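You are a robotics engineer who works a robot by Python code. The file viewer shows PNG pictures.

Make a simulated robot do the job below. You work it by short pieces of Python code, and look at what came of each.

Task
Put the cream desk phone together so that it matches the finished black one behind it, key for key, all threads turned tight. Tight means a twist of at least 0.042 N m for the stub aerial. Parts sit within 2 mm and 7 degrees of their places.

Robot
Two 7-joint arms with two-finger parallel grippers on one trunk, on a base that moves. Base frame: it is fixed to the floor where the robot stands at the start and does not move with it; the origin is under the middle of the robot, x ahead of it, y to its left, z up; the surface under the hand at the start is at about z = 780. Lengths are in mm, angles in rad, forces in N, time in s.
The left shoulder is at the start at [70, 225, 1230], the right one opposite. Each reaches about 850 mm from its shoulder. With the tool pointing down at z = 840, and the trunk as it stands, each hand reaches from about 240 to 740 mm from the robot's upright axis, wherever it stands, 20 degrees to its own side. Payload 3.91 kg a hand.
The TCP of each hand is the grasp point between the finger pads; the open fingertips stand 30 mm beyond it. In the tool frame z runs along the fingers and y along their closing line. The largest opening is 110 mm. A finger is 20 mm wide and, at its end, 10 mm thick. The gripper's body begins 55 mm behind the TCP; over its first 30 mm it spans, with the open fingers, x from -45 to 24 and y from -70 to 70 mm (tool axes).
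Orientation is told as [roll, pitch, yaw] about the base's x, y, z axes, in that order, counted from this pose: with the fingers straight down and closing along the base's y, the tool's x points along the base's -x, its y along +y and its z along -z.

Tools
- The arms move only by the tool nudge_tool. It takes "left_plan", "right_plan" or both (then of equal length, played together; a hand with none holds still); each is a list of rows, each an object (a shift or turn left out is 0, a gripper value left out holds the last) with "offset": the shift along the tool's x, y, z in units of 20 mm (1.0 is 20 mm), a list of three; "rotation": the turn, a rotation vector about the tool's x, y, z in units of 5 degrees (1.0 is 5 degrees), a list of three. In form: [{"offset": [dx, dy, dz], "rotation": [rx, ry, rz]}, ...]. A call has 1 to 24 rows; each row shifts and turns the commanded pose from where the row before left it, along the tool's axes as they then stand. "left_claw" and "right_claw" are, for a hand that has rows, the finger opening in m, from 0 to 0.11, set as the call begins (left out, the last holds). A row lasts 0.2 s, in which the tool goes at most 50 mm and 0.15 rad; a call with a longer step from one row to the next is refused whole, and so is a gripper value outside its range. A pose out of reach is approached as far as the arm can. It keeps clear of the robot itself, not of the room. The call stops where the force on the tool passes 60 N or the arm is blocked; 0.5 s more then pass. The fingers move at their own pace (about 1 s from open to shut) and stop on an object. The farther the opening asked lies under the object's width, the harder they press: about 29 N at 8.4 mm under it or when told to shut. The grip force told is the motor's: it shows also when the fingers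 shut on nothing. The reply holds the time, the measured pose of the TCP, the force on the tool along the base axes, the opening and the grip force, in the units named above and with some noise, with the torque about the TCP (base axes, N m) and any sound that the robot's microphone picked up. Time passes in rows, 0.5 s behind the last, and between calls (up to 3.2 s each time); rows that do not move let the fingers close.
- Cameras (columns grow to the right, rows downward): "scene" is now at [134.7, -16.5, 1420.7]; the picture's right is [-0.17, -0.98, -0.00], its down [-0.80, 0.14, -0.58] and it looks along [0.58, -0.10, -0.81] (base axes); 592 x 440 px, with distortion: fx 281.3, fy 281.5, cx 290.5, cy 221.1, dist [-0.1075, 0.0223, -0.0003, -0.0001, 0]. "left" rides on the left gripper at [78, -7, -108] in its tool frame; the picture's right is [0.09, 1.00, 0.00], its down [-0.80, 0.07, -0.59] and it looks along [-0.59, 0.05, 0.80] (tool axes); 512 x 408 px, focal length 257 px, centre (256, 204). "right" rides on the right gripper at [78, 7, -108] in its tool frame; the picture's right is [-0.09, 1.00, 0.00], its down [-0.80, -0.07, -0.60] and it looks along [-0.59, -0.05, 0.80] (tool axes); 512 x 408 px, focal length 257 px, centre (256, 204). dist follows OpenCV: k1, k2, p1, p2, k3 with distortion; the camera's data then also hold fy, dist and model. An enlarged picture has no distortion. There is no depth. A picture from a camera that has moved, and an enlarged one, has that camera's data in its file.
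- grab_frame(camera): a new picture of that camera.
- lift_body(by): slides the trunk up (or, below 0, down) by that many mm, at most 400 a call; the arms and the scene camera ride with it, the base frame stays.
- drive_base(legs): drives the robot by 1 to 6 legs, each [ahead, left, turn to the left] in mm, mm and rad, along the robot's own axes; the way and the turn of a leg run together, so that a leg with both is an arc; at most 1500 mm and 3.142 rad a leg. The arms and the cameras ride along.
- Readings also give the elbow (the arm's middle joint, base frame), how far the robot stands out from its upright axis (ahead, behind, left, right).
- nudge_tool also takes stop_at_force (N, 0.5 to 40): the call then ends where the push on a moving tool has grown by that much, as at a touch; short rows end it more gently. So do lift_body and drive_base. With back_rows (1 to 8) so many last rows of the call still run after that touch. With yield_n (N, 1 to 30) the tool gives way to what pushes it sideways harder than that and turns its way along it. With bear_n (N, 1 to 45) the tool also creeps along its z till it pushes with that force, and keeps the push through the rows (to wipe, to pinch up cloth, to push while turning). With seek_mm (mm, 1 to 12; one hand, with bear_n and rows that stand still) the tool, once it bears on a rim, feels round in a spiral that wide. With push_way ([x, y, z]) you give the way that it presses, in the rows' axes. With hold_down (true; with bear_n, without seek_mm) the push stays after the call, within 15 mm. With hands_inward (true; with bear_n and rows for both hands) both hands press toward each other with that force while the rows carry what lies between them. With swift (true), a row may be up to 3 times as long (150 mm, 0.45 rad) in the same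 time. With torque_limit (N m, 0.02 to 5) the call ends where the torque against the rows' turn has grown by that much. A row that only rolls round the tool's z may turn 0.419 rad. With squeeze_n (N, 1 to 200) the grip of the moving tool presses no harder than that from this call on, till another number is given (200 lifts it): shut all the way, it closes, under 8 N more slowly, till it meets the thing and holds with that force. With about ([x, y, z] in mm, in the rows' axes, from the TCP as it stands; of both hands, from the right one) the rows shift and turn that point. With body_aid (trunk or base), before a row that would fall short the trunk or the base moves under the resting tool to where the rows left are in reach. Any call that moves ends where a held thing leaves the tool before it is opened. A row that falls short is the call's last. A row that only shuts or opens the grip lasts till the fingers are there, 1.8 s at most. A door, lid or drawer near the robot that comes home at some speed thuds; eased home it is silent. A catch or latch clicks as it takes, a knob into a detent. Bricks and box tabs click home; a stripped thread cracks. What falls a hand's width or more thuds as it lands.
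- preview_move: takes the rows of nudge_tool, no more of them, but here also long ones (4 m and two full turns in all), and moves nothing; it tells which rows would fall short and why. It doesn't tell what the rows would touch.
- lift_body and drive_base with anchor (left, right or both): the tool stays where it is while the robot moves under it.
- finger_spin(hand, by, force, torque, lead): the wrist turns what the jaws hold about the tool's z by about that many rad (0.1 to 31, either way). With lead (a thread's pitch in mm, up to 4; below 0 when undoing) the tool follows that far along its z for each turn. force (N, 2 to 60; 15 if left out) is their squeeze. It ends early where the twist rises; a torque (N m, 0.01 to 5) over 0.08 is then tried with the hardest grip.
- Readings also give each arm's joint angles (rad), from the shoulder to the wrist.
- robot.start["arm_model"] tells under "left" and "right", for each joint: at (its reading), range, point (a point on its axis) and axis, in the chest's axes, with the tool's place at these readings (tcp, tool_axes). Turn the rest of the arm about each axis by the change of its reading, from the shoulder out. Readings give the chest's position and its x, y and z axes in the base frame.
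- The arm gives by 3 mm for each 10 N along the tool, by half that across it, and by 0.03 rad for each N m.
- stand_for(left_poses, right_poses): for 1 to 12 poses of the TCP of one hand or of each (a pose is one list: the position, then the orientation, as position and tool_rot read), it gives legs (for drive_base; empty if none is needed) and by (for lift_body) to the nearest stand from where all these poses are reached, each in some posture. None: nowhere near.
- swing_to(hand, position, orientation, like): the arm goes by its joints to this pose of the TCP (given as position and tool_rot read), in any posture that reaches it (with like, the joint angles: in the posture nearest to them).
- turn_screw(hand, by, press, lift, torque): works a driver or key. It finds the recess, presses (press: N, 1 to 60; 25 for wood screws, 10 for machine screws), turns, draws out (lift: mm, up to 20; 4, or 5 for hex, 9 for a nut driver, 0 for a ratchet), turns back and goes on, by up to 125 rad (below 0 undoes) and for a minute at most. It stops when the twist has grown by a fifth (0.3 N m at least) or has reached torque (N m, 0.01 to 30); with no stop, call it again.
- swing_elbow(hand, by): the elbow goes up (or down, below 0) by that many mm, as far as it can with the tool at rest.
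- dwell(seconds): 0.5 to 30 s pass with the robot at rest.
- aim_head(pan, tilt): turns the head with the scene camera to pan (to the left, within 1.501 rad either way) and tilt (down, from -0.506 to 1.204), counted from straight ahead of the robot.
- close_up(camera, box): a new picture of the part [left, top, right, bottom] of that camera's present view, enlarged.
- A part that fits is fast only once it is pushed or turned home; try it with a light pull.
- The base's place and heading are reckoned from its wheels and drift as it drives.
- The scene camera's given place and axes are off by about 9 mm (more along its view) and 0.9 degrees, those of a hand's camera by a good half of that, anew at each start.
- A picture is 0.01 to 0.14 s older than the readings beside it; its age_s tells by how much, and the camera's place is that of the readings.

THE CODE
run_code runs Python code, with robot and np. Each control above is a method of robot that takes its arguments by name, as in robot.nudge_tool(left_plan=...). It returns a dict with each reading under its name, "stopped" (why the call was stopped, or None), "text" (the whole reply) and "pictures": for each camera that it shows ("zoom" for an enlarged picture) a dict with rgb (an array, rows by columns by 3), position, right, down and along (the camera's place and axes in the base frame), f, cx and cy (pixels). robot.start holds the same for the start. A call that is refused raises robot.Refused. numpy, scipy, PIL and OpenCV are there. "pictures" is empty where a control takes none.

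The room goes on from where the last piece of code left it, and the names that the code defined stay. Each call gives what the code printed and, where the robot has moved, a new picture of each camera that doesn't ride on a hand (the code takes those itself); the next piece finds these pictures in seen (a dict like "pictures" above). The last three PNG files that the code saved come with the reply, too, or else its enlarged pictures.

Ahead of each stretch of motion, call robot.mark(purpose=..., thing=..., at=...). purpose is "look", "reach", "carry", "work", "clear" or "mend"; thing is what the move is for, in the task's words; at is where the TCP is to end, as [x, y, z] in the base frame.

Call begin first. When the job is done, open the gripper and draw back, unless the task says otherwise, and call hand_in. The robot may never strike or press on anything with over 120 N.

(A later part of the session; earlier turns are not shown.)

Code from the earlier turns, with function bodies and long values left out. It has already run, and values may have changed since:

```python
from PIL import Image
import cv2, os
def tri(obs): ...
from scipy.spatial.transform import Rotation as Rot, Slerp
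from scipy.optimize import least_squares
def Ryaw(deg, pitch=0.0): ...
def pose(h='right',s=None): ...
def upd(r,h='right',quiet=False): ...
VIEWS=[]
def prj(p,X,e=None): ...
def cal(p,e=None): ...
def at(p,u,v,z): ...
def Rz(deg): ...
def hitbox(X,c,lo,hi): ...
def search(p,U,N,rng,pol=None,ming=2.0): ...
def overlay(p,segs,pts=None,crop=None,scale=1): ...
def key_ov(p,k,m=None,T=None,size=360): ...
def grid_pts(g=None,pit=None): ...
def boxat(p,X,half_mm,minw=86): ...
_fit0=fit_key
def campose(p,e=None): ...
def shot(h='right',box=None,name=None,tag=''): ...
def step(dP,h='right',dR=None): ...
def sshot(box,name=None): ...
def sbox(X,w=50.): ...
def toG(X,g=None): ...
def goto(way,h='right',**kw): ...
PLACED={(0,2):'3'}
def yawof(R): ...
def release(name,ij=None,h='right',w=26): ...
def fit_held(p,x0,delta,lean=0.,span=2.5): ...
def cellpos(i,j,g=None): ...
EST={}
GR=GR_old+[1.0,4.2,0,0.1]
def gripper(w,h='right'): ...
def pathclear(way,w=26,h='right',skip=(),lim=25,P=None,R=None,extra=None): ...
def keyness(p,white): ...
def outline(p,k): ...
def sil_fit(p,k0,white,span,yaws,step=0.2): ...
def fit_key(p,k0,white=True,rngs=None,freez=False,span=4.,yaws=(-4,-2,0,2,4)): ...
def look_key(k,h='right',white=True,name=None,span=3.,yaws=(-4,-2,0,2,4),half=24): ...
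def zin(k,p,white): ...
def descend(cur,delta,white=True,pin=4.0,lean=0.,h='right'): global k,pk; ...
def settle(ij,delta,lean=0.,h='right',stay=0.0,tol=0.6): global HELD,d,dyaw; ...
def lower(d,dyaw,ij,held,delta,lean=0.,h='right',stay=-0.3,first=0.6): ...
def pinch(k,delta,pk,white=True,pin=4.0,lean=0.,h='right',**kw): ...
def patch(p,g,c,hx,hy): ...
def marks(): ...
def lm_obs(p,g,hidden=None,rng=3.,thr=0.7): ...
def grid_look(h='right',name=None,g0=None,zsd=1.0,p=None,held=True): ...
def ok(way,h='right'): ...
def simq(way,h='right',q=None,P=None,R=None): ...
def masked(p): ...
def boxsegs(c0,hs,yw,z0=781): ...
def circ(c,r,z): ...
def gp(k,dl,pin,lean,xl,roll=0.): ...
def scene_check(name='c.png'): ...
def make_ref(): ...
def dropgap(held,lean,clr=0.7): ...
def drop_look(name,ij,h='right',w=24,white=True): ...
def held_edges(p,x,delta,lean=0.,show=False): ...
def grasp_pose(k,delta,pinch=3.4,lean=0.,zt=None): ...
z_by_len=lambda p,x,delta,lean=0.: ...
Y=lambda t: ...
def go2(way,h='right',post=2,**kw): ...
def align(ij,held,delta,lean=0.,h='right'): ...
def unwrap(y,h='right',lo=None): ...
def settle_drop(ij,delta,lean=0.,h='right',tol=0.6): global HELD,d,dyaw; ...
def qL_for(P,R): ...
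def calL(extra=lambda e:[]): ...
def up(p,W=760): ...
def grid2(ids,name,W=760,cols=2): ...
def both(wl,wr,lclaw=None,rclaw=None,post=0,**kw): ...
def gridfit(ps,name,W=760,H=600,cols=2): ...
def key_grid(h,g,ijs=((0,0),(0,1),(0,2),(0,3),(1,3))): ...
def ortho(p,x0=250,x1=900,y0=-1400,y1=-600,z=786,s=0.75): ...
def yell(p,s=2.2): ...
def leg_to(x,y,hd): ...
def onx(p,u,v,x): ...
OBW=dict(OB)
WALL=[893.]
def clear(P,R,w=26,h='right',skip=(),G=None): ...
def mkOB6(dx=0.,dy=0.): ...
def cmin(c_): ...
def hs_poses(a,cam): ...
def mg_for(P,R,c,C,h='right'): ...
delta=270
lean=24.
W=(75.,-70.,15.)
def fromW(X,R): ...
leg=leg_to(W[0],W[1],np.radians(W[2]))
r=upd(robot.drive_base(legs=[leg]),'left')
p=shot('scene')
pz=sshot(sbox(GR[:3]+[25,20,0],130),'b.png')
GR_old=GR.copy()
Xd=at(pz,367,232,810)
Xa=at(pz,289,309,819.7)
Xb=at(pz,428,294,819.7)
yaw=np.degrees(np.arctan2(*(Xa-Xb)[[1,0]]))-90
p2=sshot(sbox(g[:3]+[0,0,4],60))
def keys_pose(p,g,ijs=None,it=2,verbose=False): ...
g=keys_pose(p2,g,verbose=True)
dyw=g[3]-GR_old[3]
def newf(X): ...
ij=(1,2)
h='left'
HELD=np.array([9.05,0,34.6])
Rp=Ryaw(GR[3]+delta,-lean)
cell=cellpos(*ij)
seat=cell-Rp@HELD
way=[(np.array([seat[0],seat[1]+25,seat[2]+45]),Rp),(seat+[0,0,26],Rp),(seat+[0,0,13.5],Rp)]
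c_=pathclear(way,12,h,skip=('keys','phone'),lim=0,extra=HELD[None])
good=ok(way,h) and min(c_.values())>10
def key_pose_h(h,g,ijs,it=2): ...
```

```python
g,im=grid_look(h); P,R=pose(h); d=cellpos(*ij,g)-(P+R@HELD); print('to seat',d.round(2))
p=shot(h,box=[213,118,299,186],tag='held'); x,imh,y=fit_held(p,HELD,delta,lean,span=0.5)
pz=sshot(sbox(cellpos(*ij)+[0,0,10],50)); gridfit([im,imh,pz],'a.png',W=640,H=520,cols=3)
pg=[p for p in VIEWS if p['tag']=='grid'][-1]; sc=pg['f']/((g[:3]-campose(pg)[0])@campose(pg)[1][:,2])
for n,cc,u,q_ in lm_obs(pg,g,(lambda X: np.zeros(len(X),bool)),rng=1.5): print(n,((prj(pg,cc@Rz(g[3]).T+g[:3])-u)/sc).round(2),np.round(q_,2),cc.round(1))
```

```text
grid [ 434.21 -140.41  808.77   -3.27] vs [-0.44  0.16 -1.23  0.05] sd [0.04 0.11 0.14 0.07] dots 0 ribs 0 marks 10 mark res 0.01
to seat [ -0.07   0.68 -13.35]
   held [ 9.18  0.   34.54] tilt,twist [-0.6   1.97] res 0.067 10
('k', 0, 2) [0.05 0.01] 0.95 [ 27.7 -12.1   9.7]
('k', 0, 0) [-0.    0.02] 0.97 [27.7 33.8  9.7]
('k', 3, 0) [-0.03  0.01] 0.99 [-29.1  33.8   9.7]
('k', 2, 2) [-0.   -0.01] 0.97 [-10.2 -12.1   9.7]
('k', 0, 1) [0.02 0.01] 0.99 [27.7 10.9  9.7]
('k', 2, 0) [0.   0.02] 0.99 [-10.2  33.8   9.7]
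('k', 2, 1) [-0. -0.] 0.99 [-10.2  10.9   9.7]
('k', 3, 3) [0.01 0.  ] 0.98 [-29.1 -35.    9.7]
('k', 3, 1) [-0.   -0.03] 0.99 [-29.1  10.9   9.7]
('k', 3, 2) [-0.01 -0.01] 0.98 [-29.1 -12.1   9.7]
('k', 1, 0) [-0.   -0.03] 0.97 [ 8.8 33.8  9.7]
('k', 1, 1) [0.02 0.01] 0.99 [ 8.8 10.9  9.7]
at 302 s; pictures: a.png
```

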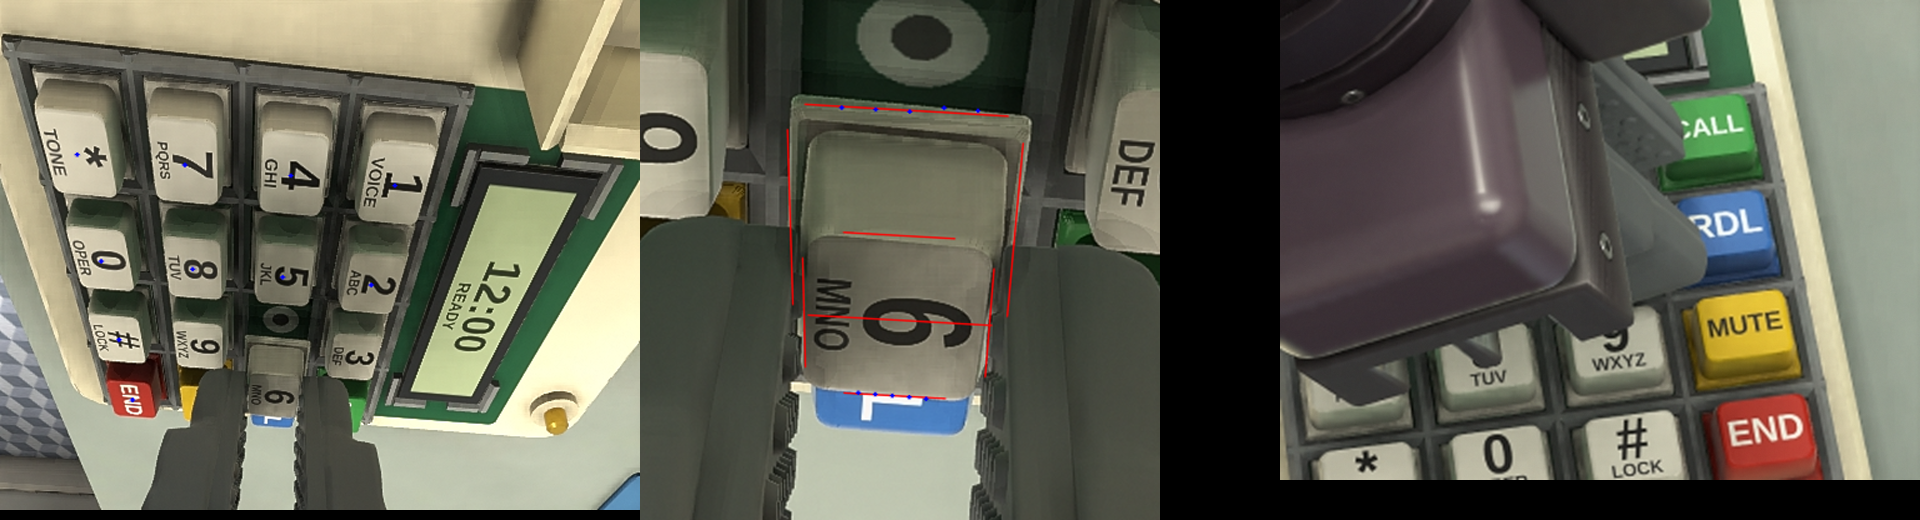

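```python
p0={'hand':'right'}; p0['TP'],p0['TR']=pose('right'); pr=shot('right',tag='Rpl4'); pz=shot('right',box=boxat(p0,cellpos(*ij)+[0,0,10],40)); gridfit([pr,pz],'a.png')
```

```text
at 302 s; pictures: a.png
```

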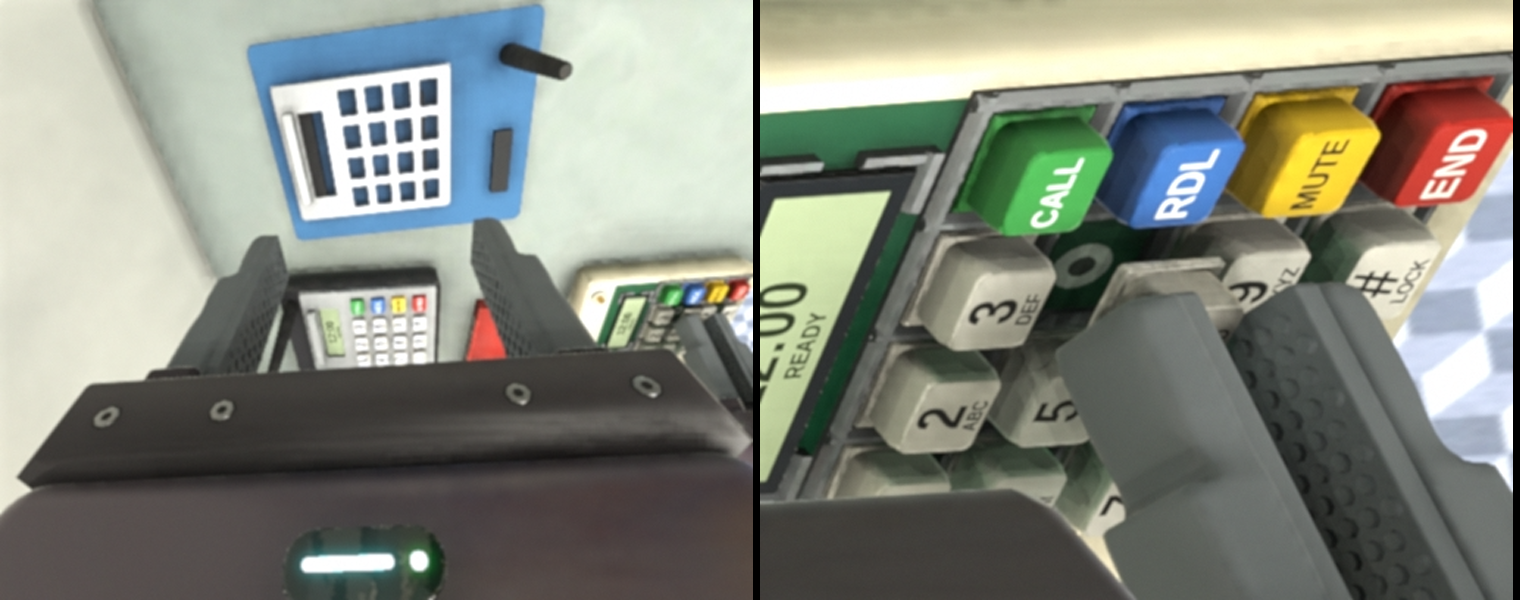

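```python
def reg_lm(p,g0,free_z=False,rngs=(6.,1.5),hid=None):
    g=np.array(g0,float)
    for rng_ in rngs:
        lm=[l for l in lm_obs(p,g,hid or (lambda X: np.zeros(len(X),bool)),rng=rng_) if not isinstance(l[0],str)]
        s=least_squares(lambda x:np.concatenate([prj(p,c@Rz(x[3]).T+x[:3])-u for n,c,u,_ in lm]+[[(x[2]-g0[2])*(0.05 if free_z else 30),(x[3]-g0[3])*0.3]]),g,loss='soft_l1',f_scale=0.3); g=s.x
    print('   reg',g.round(2),[(l[0][1:],round(float(l[3]),2)) for l in lm],np.abs(s.fun[:-2]).max().round(2)); return g
gR=reg_lm(pz,GR)
kg=toG(P+R@HELD,g); print('held in grid',kg-toG(cellpos(*ij,g),g))
def ovk(p,gR,kg,size=600):
    k_=np.r_[Rz(gR[3])@kg+gR[:3],gR[3]]; return key_ov(p,k_,None,size=size)
u_=campose(pg)[0]; u_=toG(P+R@HELD,g)-toG(u_,g); u_/=np.linalg.norm(u_); print(u_)
gridfit([ovk(pz,gR,kg+s*u_) for s in(-1.5,0,1.5)]+[ovk(pz,gR,toG(cellpos(0,2,g),g)),ovk(pz,gR,toG(cellpos(1,3,g),g))],'a.png',W=600,H=600,cols=3)
```

```text
reg [ 435.11 -139.72  810.     -3.33] [((0, 2), 0.93), ((2, 3), 0.95), ((0, 1), 0.97), ((0, 3), 0.94), ((3, 3), 0.94), ((1, 3), 0.93), ((1, 1), 0.74)] 0.48
held in grid [ 0.105 -0.673 13.345]
[ 0.009 -0.75  -0.661]
at 302 s; pictures: a.png
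```

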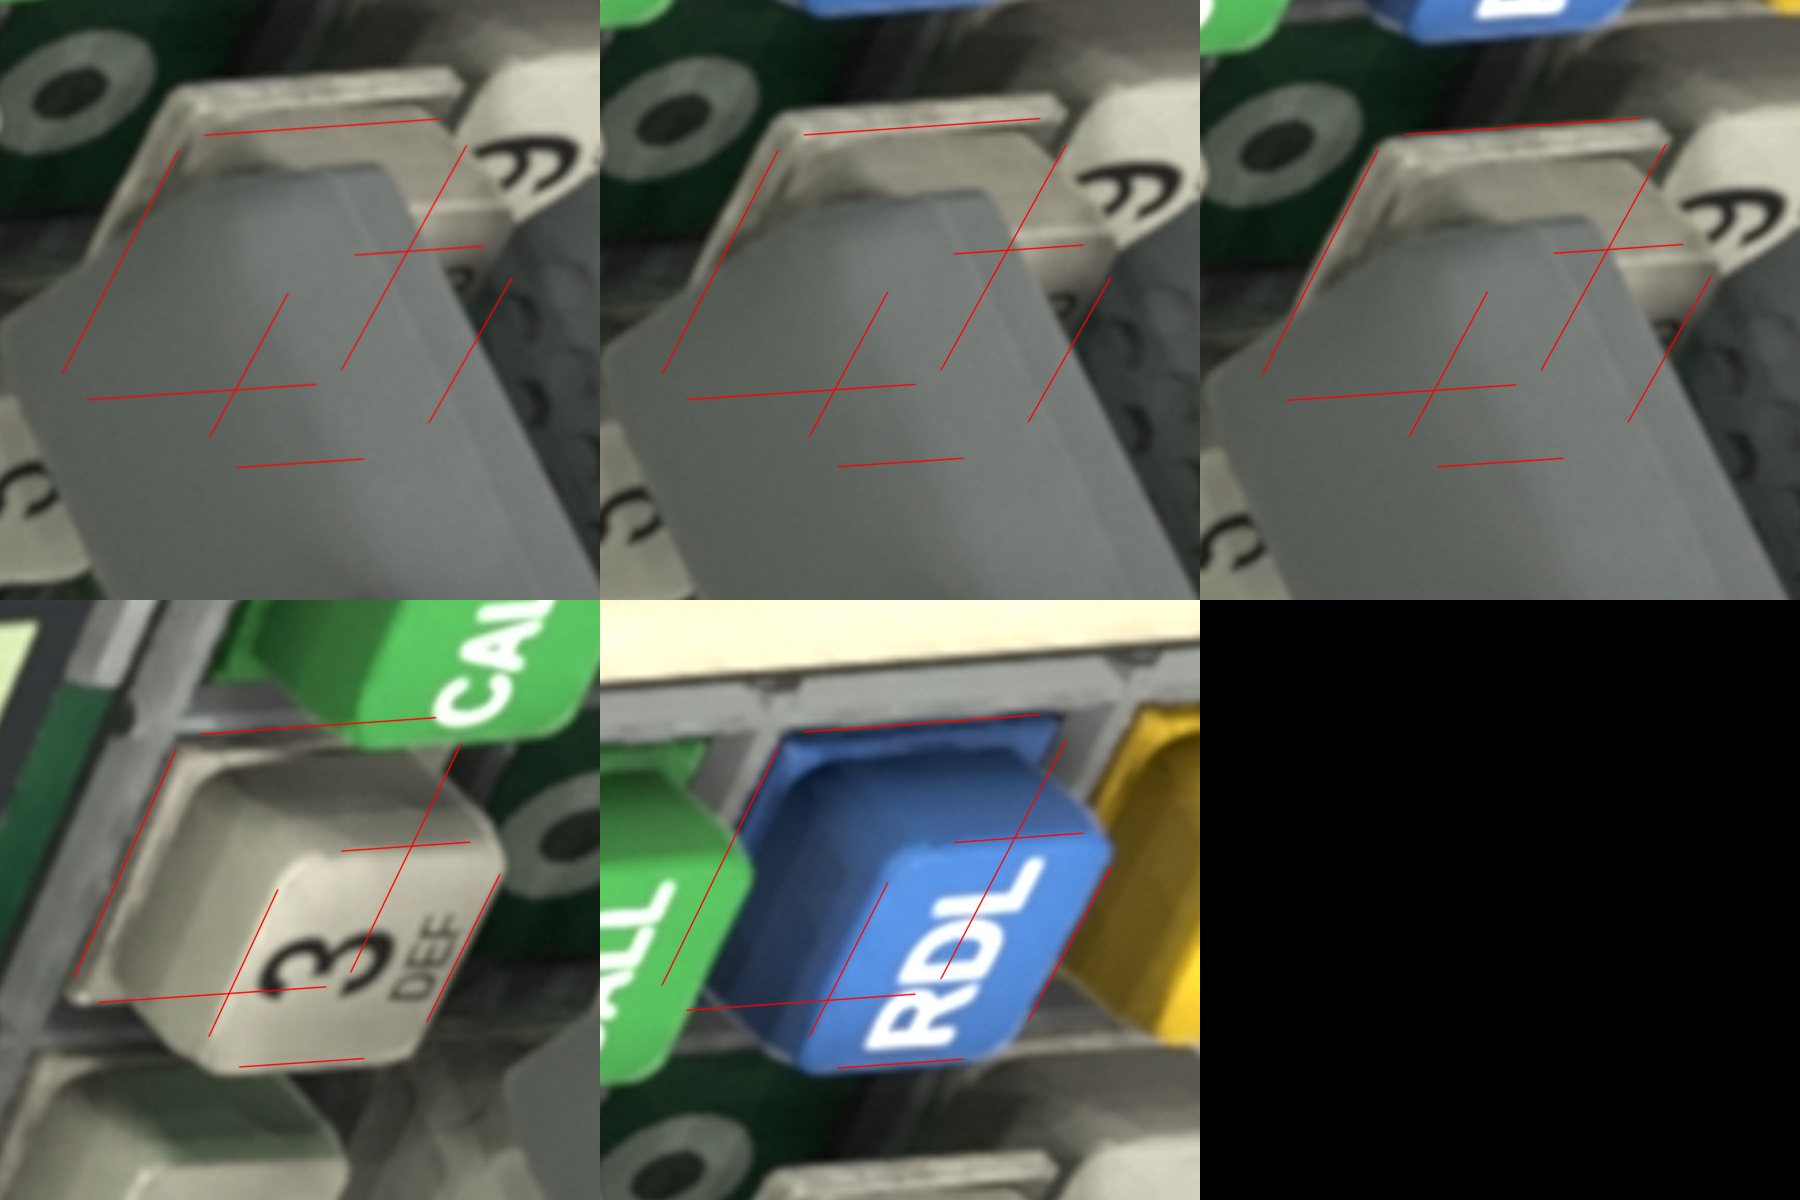

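```python
HELD=HELD+R.T@(Rz(g[3])@u_)*1.25; print(HELD)
d=cellpos(*ij,g)-(P+R@HELD); dz=-6.5; n=4
rows=[step([d[0]*0.72,d[1]*0.85,dz/n],h)]+[step([0,0,dz/n],h)]*(n-1)
r=upd(robot.nudge_tool(left_plan=rows,stop_at_force=2.5),h)
def chk6():
    global g,P,R,d
    g,im=grid_look(h); P,R=pose(h); d=cellpos(*ij,g)-(P+R@HELD); print('to seat',d.round(2),'yaw',round((g[3]+delta-yawof(R)+180)%360-180,2))
    p0={'hand':'right'}; p0['TP'],p0['TR']=pose('right'); pz=shot('right',box=boxat(p0,cellpos(*ij)+[0,0,10],40)); gR=reg_lm(pz,GR); kg=toG(P+R@HELD,g)
    p=shot(h,box=[213,118,299,186],tag='held'); gridfit([ovk(pz,gR,kg),key_ov(p,np.r_[P+R@HELD,g[3]],None,size=600),p],'a.png',W=600,H=600,cols=3)
chk6()
```

```text
[ 8.53   0.011 35.737]
t 303.5 left [444.2, -146.1, 851.8] [ -0.06 -23.95 -93.28] w 11.8 grip 11.6 F [0.0, -0.4, 0.6] q [ 1.5   0.02 -1.93  1.64 -0.81  0.02  1.27] STOP: None
    ["left joints allow a turn about the tool's z of: [2.967, -2.094]"]
   grid [ 435.6  -140.19  809.1    -3.3 ] vs [ 0.94  0.37 -0.9   0.02] sd [0.05 0.12 0.14 0.08] dots 0 ribs 0 marks 9 mark res 0.01
to seat [-0.12  0.05 -5.88] yaw -0.0
   reg [ 435.3  -139.93  810.     -3.3 ] [((0, 2), 0.78), ((2, 3), 0.95), ((0, 1), 0.97), ((0, 3), 0.96), ((3, 3), 0.94), ((3, 2), 0.78), ((1, 3), 0.96)] 0.33
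at 304 s; pictures: scene, a.png
```

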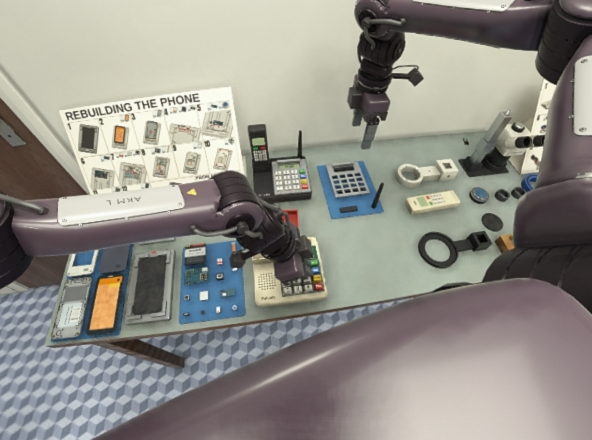

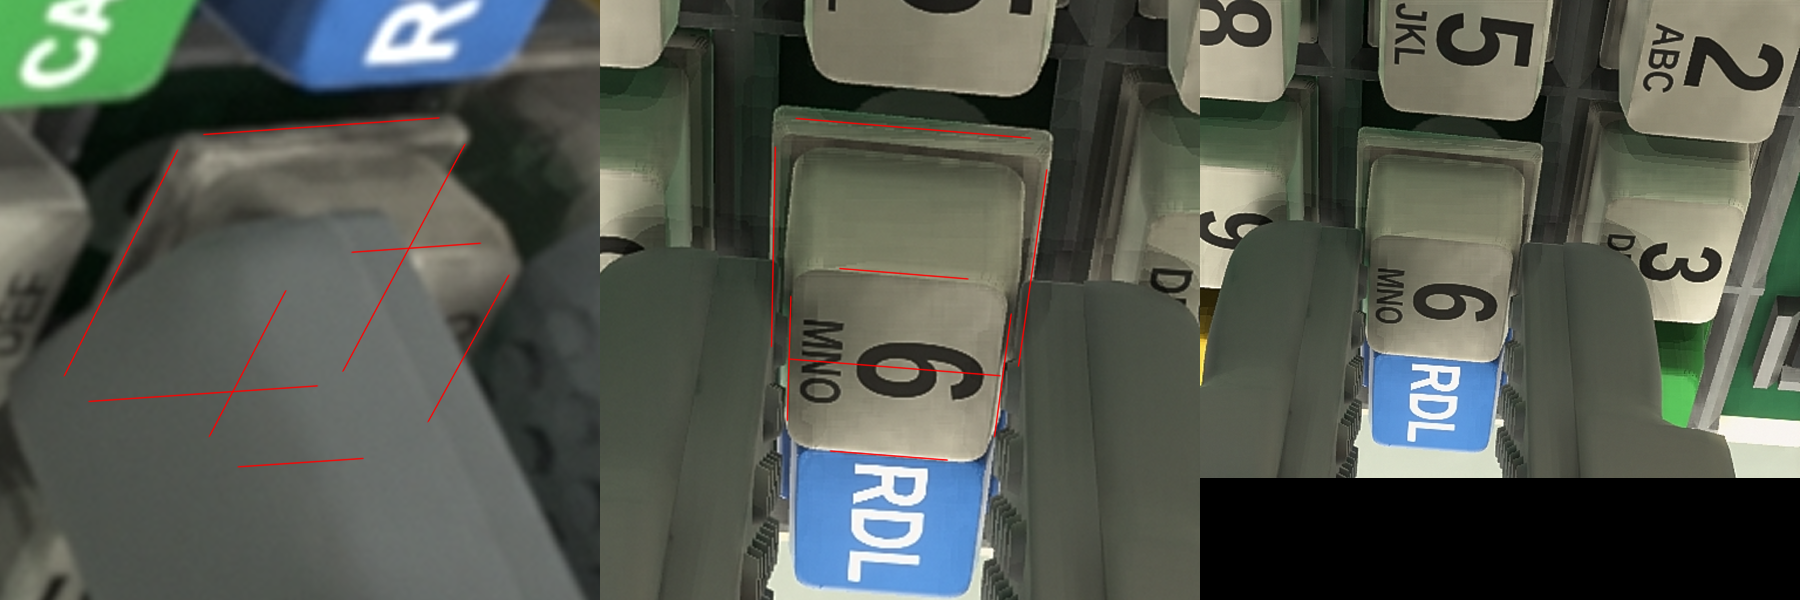

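```python
release('key 6',ij,h,19)
p2=shot(h,box=[195,100,305,188],tag='dropped'); p0={'hand':'right'}; p0['TP'],p0['TR']=pose('right'); pz=shot('right',box=boxat(p0,cellpos(*ij)+[0,0,10],40))
gridfit([key_ov(p2,np.r_[cellpos(*ij,g),g[3]],None,size=600),p2,pz],'a.png',W=600,H=600,cols=3)
```

```text
at 304 s; pictures: scene, a.png
```

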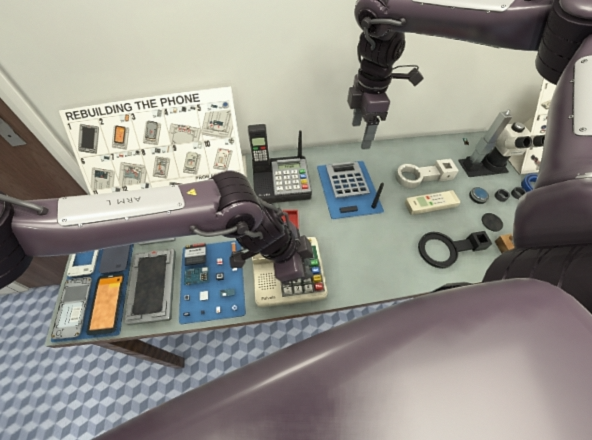

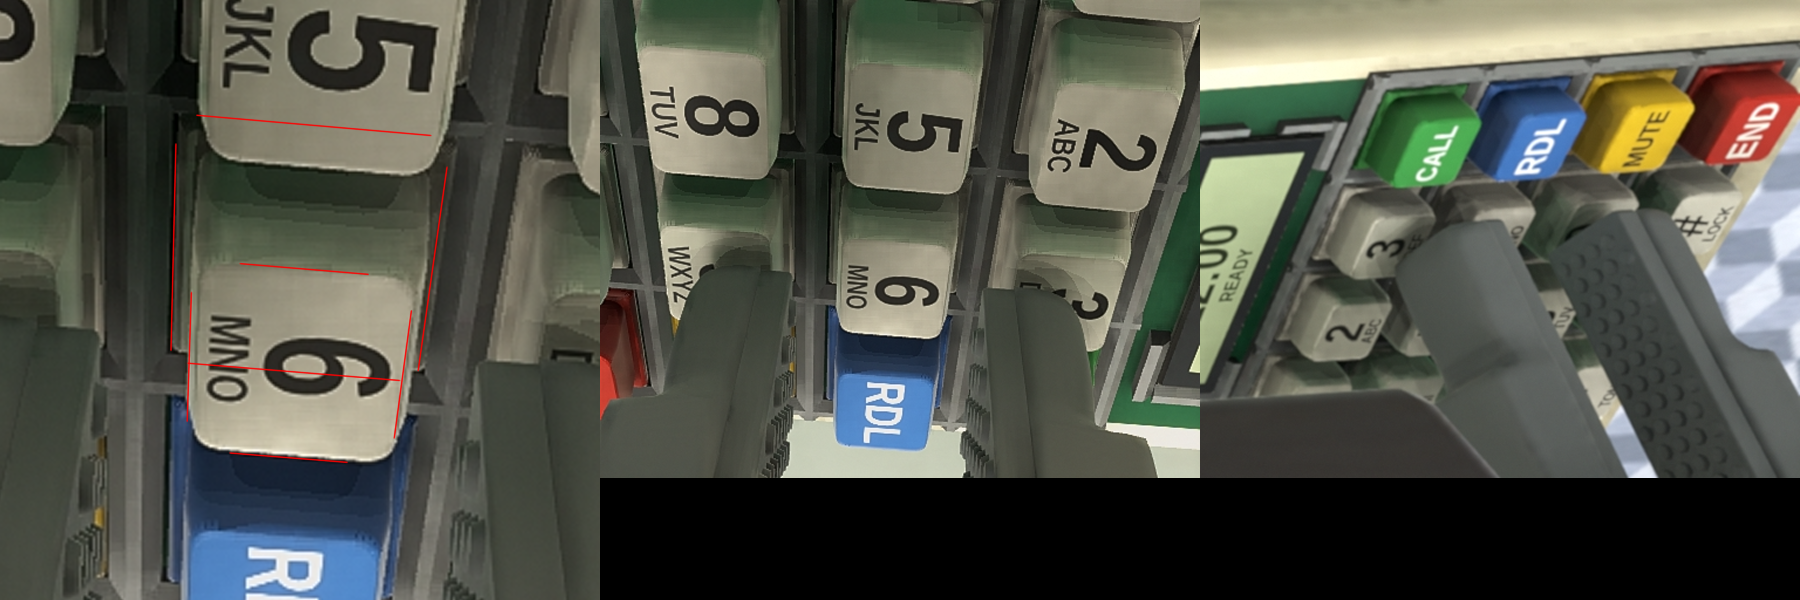

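```python
p0={'hand':'right'}; p0['TP'],p0['TR']=pose('right'); PLc=newf([700,-338,800])
pP=shot('right',box=boxat(p0,PLc,85),tag='plate'); sP=sshot(sbox(PLc,72)); sB=sshot(sbox(newf([745,-155,815]),72)); sB2=sshot(sbox(newf([770,-150,815]),50))
gridfit([pP,sP,sB,sB2],'a.png',W=900,H=720)
```

```text
at 304 s; pictures: a.png
```

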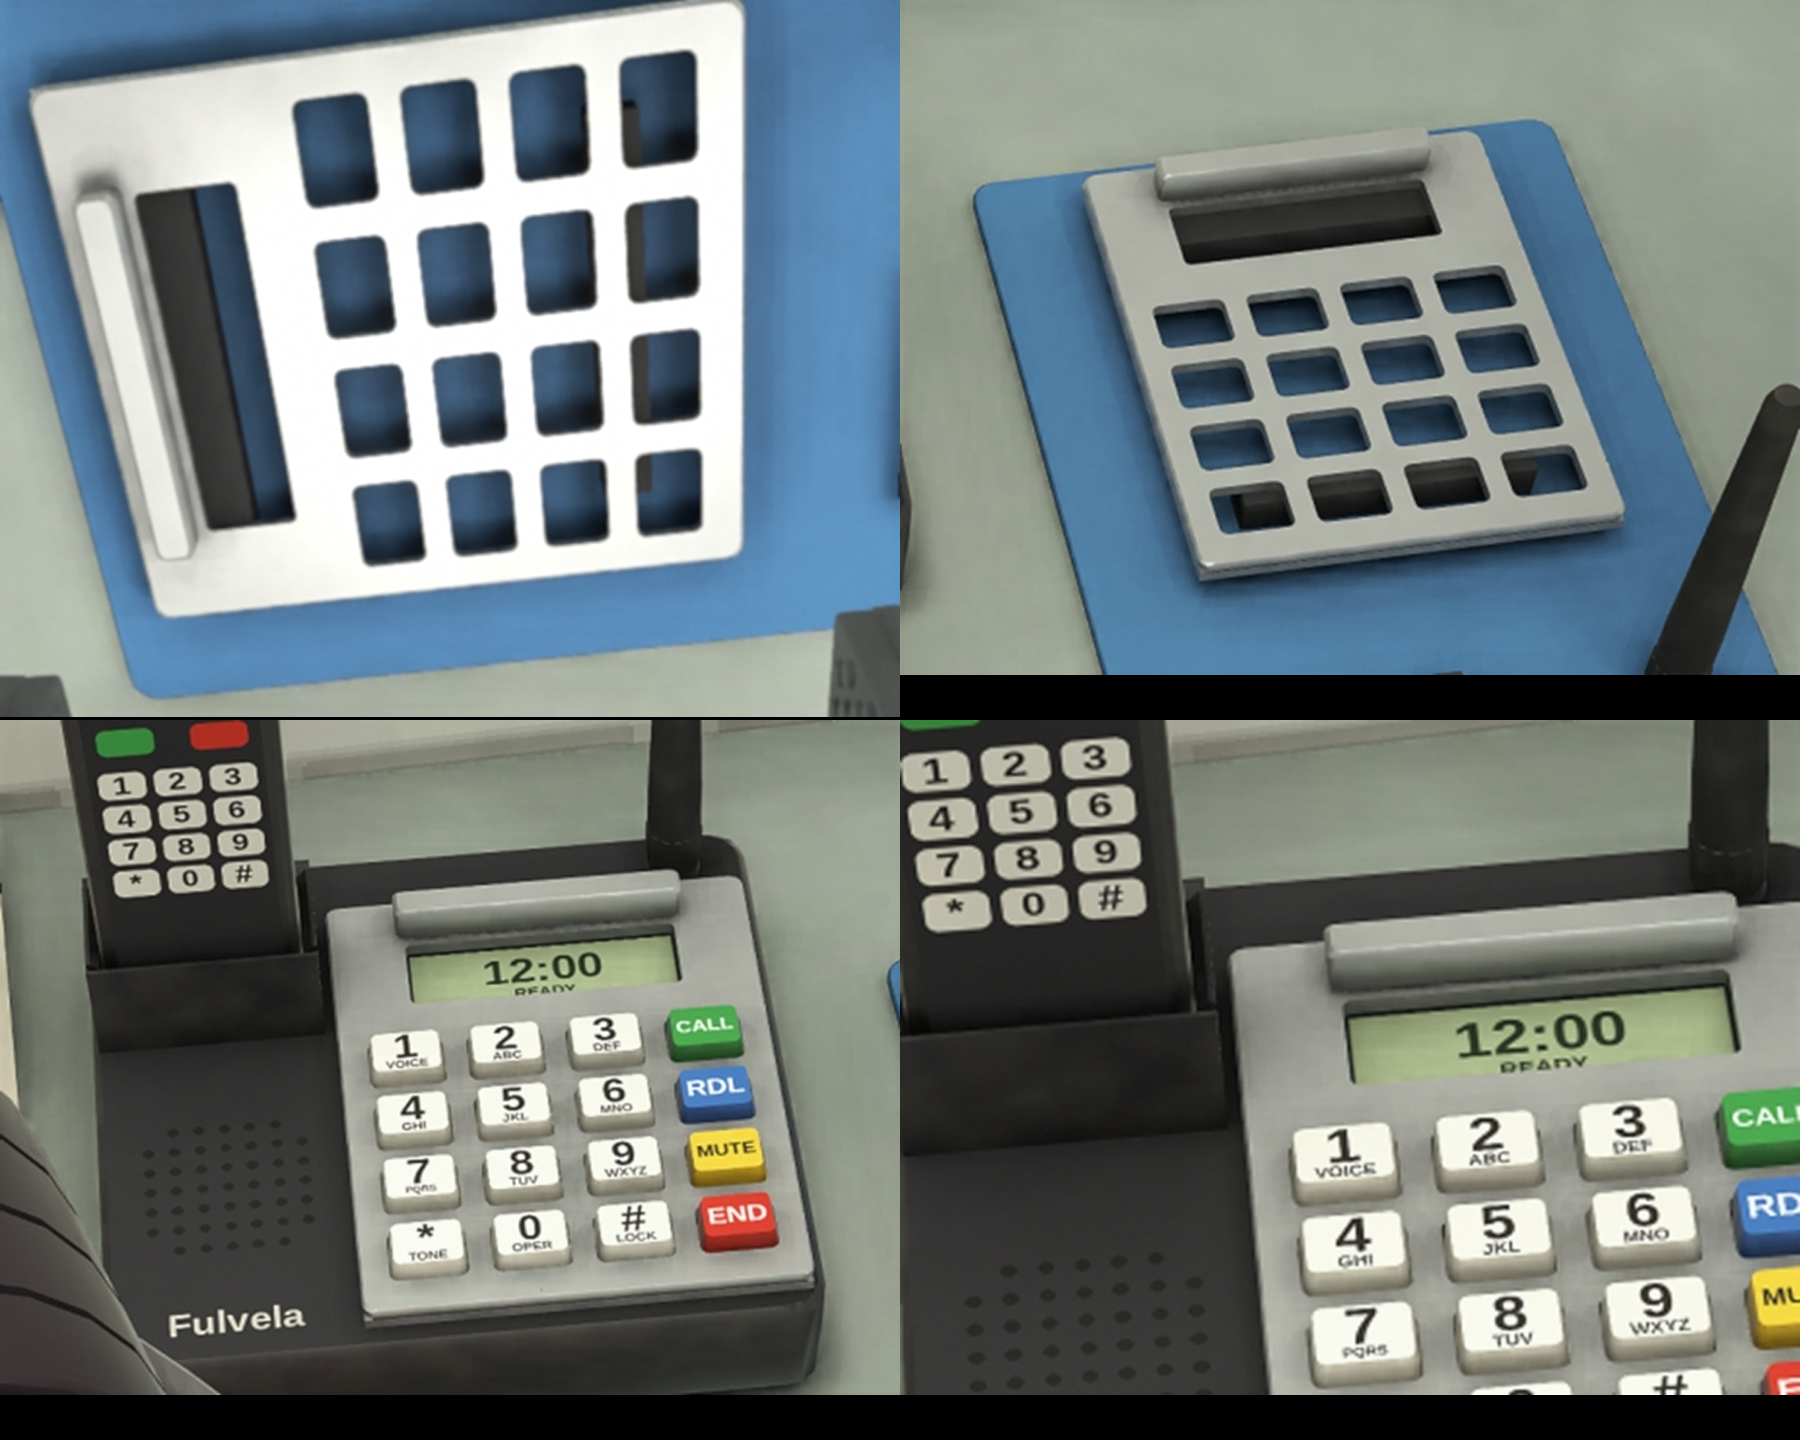

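```python
sp=512/900; ss=592/900
# hole centres, row 0 = far (display end), column 0 = left
cP=np.array([[(390,522),(373,410),(355,286),(335,150)],[(481,512),(470,399),(457,274),(442,136)],[(574,502),(567,387),(559,262),(548,122)],[(669,491),(666,376),(662,249),(658,108)]],float)*sp
cS=(np.array([[(1193,324),(1287,312),(1381,301),(1475,289)],[(1212,383),(1307,371),(1402,359),(1498,348)],[(1231,445),(1328,432),(1424,420),(1520,408)],[(1251,507),(1349,495),(1447,482),(1544,470)]],float)-[900,0])*ss
HC=np.array([[[(1.5-i)*19,(1.5-j)*23,0] for j in range(4)] for i in range(4)]).reshape(-1,3)
def PT(x): return np.array(x[:3]),Rot.from_euler('ZYX',[x[3],x[4],x[5]],degrees=True).as_matrix()
for nm,pp,cc in(('right',pP,cP),('scene',sP,cS)):
    s=least_squares(lambda x:(prj(pp,HC@Rz(x[3]).T+x[:3])-cc.reshape(-1,2)).ravel(),[680,-338,800,-3]); print(nm,s.x.round(2),np.abs(s.fun).max().round(2))
s=least_squares(lambda x:np.r_[(prj(pP,HC@Rz(x[3]).T+x[:3])-cP.reshape(-1,2)).ravel(),(prj(sP,HC@Rz(x[3]).T+x[:3])-cS.reshape(-1,2)).ravel()],[680,-338,800,-3]); PL=s.x; print('both',PL.round(2),np.abs(s.fun).max().round(2))
def tp(a,b): X,e=tri([(cal(pP),a[0]*sp,a[1]*sp),(cal(sP),(b[0]-900)*ss,b[1]*ss)]); return toG(X,PL).round(1),e
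print('corner far left',tp((159,617),(1082,177)),'far right',tp((30,92),(1480,130)),'near left',tp((744,556),(1201,569)),'near right',tp((746,-1),(1624,514)))
print('window',tp((208,531),(1169,209)),tp((135,195),(1425,180)),tp((296,521),(1186,265)),tp((236,183),(1442,234)))
print('ridge top',tp((160,560),(1158,158)),tp((78,203),(1425,128)),tp((190,556),(1161,173)),tp((110,198),(1429,143)))
```

```text
right [ 695.58 -336.22  795.16   -2.04] 0.77
scene [ 694.29 -336.02  794.69   -2.04] 0.67
both [ 695.34 -336.11  793.85   -2.03] 1.81
corner far left (array([80.5, 49.9, -0.6]), [0.56, 0.56]) far right (array([ 79.4, -50.2,   0.5]), [0.85, 0.85]) near left (array([-44. ,  50.3,  -0.1]), [0.58, 0.58]) near right (array([-43.8, -49.2,  -0.4]), [0.2, 0.2])
window (array([65.7, 31.8,  0.4]), [0.68, 0.68]) (array([ 65.2, -32.1,   0.5]), [0.93, 0.93]) (array([47.4, 31.9, -0. ]), [0.69, 0.69]) (array([ 47. , -31.6,   0.1]), [0.56, 0.56])
ridge top (array([74.8, 33.3,  9. ]), [0.68, 0.68]) (array([ 73.8, -33.2,   9.2]), [0.58, 0.58]) (array([69. , 33.6,  9.2]), [0.11, 0.11]) (array([ 68.3, -33.1,   9.2]), [0.16, 0.16])
at 304 s; pictures: none, as the robot has not moved
```

```python
PM=dict(hx=6.5,hy=8.5)
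def plate_samples(hx=None,hy=None):
    hx=hx or PM['hx']; hy=hy or PM['hy']; X=[];N=[];T=[];K=[]
    for c0 in HC:
        for sg in(1,-1):
            for t in(-4.5,-1.5,1.5,4.5): X.append(c0+[sg*hx,t,0]); N.append([-sg,0,0]); T.append([0,1,0]); K.append(0)
            for t in(-3,0,3): X.append(c0+[t,sg*hy,0]); N.append([0,-sg,0]); T.append([1,0,0]); K.append(1)
    return np.array(X,float),np.array(N,float),np.array(T,float),np.array(K)
def plate_meas(p,t,R,rng_mm=0.8,hid=None,pol=-1):
    X,N,T,K=plate_samples(); W=X@R.T+t; U=prj(p,W); tt=prj(p,W+T@R.T)-U; n=np.stack([-tt[:,1],tt[:,0]],1); n/=np.linalg.norm(n,axis=1)[:,None]
    dn=((prj(p,W+N@R.T)-U)*n).sum(1); n*=np.sign(dn)[:,None]; sc=np.abs(dn)
    M,okk=search(p,U,n,max(1.5,rng_mm*np.median(sc)),pol=None if pol is None else pol*np.ones(len(U)),ming=4)
    if hid is not None: okk&=~hid(W)
    return np.where(okk)[0],M[okk],n[okk],sc[okk]
def plate_res(p,m,t,R,hx=None,hy=None):
    X=plate_samples(hx,hy)[0][m[0]]; return ((prj(p,X@R.T+t)-m[1])*m[2]).sum(1)/m[3]
def finger_hid(p):
    if p['hand']=='scene': return None
    w=p['width']; cl=(campose(p)[0]-p['TP'])@p['TR']
    def f(X):
        Xt=(X-p['TP'])@p['TR']; o=hitbox(Xt,cl,(-50,-75,-90),(26,75,-52))
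        for s in(1,-1): o|=hitbox(Xt,cl,(-11.5,min(s*(w/2-1),s*(w/2+11)),-60),(11.5,max(s*(w/2-1),s*(w/2+11)),31))|hitbox(Xt,cl,(-13,min(s*(w/2-1),s*(w/2+18)),-60),(13,max(s*(w/2-1),s*(w/2+18)),12))
        return o
    return f
def fit_plate(p,x0,sd=(9,9,2,3,0.05,0.05),rngs=(1.5,0.8,0.5),pol=-1):
    x=np.r_[x0,PM['hx'],PM['hy']].astype(float)
    for rg in rngs:
        m=plate_meas(p,*PT(x),rg,finger_hid(p),pol)
        s=least_squares(lambda x:np.r_[plate_res(p,m,*PT(x),x[6],x[7])/0.1,(x[:6]-x0)/np.array(sd)],x,loss='soft_l1'); x=s.x
    e=np.sqrt(np.diag(np.linalg.inv(s.jac.T@s.jac)))
    print('   plate',x.round(2),'sd',e[:6].round(2),'n',len(m[0]),'res',round(float(np.median(np.abs(s.fun[:-6])))*0.1,3)); return x[:6],m
def plate_segs(t,R):
    S=[]
    def rc(x0,x1,y0,y1,z=0):
        c_=np.array([[x0,y0,z],[x1,y0,z],[x1,y1,z],[x0,y1,z]])@R.T+t
        for a in range(4): S.append((c_[a],c_[(a+1)%4]))
    for c0 in HC: rc(c0[0]-PM['hx'],c0[0]+PM['hx'],c0[1]-PM['hy'],c0[1]+PM['hy'])
    rc(-44,80,-50,50); rc(47.2,65.5,-32,32); rc(68,75,-34,34,9); return S
x0=np.r_[PL,0,0]; xr,m1=fit_plate(pP,x0); xs,m2=fit_plate(sP,x0); xr2,_=fit_plate(pP,x0,sd=(9,9,5,3,3,3))
gridfit([overlay(pP,plate_segs(*PT(xr)),m1[1],scale=1.75),overlay(sP,plate_segs(*PT(xs)),m2[1],scale=1.5)],'a.png',W=900,H=720)
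uc=(np.array([(327,912),(742,877),(365,1312),(815,1272)],float)-[0,720])*ss; Xc=np.array([[80,50,0],[80,-50,0],[-44,50,0],[-44,-50,0]],float)
uk=(np.array([(405,1052),(704,1027),(426,1244),(737,1216)],float)-[0,720])*ss; Xk=HC[[0,3,12,15]]
s=least_squares(lambda x:np.r_[(prj(sB,Xc@Rz(x[3]).T+x[:3])-uc).ravel(),(prj(sB,(Xk+[0,0,x[4]])@Rz(x[3]).T+x[:3])-uk).ravel()],[725,-150,816,-3,3]); print('black plate',s.x.round(2),np.abs(s.fun).max().round(1))
```

```text
plate [ 695.64 -336.03  795.19   -2.13   -0.03    0.03    6.59    8.61] sd [0.01 0.03 0.1  0.02 0.05 0.05] n 224 res 0.03
   plate [ 694.99 -336.29  793.97   -2.1     0.06    0.      6.79    8.79] sd [0.2  0.1  0.24 0.02 0.04 0.03] n 224 res 0.026
   plate [ 695.64 -336.01  795.09   -2.14   -0.18    0.16    6.59    8.6 ] sd [0.01 0.03 0.12 0.02 0.11 0.11] n 224 res 0.028
black plate [ 720.83 -172.63  811.48   -4.68    3.63] 1.5
at 304 s; pictures: a.png
```

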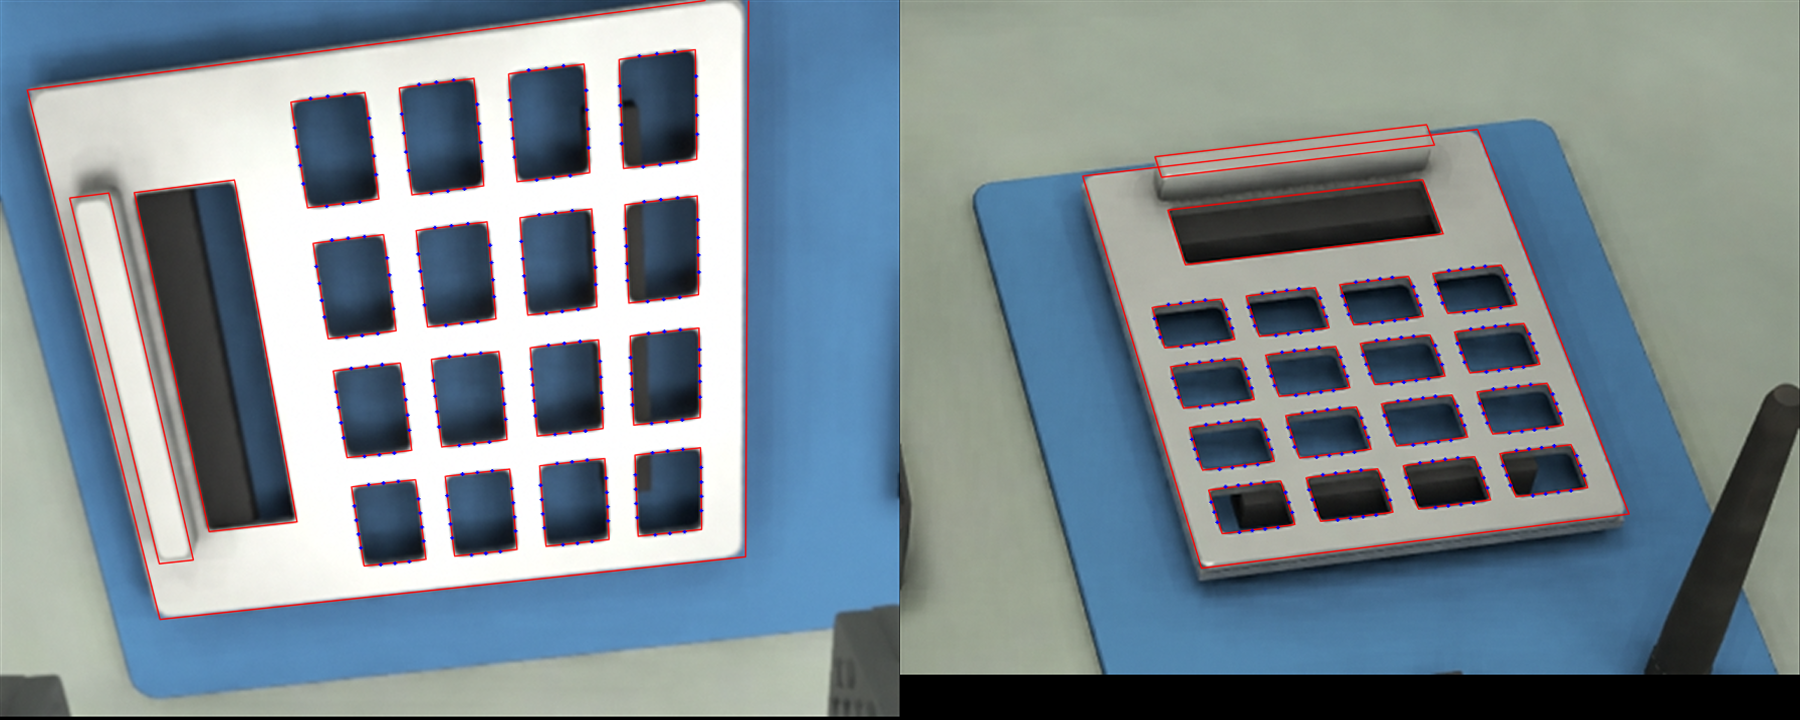

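```python
PL=np.array([695.5,-336.1,794.8,-2.12,0,0]); PM.update(hx=6.65,hy=8.65)
def plate_grasp(x): t,R=PT(x); return t+R@[71.4,0,2.0+30],Ryaw(x[3]+90)
Pg,Rg=plate_grasp(PL); print(Pg)
P,R=pose('left'); wl=[(P+[0,4,30],R),(np.array([470,-20,960.]),None),(np.array([490,70,1010.]),Ryaw(266.7,-34))]
wr=[(Pg+[0,0,60],Rg),(Pg+[0,0,18],Rg)]
print(cmin(pathclear(wl,19,'left',skip=('keys','phone'),lim=0)),cmin(pathclear(wr,40,'right',skip=('plate',),lim=0))); simq(wl,'left'); simq(wr,'right')
a,t=both(wl,wr,rclaw=20,post=1)
if 'every row is in reach' in t:
    robot.mark(purpose='reach',thing='face plate',at=Pg.tolist())
    r=robot.nudge_tool(**a); upd(r,'left'); upd(r,'right'); EST.clear(); h='right'
    pP2=shot('right',box=[200,0,512,249],tag='plate'); x,m=fit_plate(pP2,PL,sd=(9,9,3,3,0.3,0.3)); print(plate_grasp(x)[0]-pose('right')[0])
    gridfit([overlay(pP2,plate_segs(*PT(x)),m[1],scale=1.75),shot('left')],'a.png',W=900,H=720); scene_check()
```

```text
[ 766.851 -338.741  826.8  ]
   clearance {}
   clearance {}
{'cradle': 43} {}
   joint margins [1.15 0.42 0.64 0.64 0.55 1.47 1.7 ] end [ 1.82  0.71 -1.87  1.84 -0.91  0.53  0.96]
   joint margins [0.96 0.97 0.29 0.64 0.16 1.51 2.33] end [ 1.55  0.57 -2.24  0.67 -1.09  0.5   0.53]
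10 every row is in reach
t 306.8 left [489.7, 70.4, 1003.3] [  0.52 -33.86 -93.51] w 18.8 grip 0.0 F [0.1, -1.2, 0.5] q [ 1.76  0.73 -1.83  1.86 -0.93  0.48  0.94] STOP: None
    ["left joints allow a turn about the tool's z of: [4.189, -2.094]", "right joints allow a turn about the tool's z of: [2.967, -3.665]"]
t 306.8 right [768.0, -337.7, 845.1] [-0.06  0.11 87.72] w 30.8 grip 0.0 F [0.1, -0.3, -0.1] q [ 1.52  0.58 -2.15  0.66 -1.12  0.44  0.5 ] STOP: None
    ["left joints allow a turn about the tool's z of: [4.189, -2.094]", "right joints allow a turn about the tool's z of: [2.967, -3.665]"]
   plate [ 695.5  -335.86  794.94   -2.13   -0.21    0.04    6.59    8.55] sd [0.03 0.04 0.08 0.02 0.06 0.05] n 204 res 0.024
[ -1.272  -0.834 -17.9  ]
   ref [ 434.61 -140.53  810.     -3.32] 0 15 0.2
    3 [-0.   0.3] 0.5; ey 1 [ 0.2 -0. ] 0.8; MUTE [ 0.1 -0.1] 1.6; ey * [ 0.2 -0.1] 0.9; ey 9 [ 0.2 -0.1] 1.0; ey 2 [ 0.3 -0.1] -0.1; ey 7 [0.1 0.3] 0.8; ey 8 [ 0.2 -0. ] 0.7; CALL [ 0.2 -0.3] 0.6;  END [-0.1 -0.2] -1.2; ey 0 [0.2 0.2] 0.5; ey # [-0.2 -0. ] 0.6; ey 4 [ 0.3 -0.1] 0.5;  RDL [ 0.2 -0.1] 0.6; ey 5 [0.3 0.2] 0.5; ey 6 [0.4 0.3] 0.7
at 307 s; pictures: scene, a.png, c.png
```

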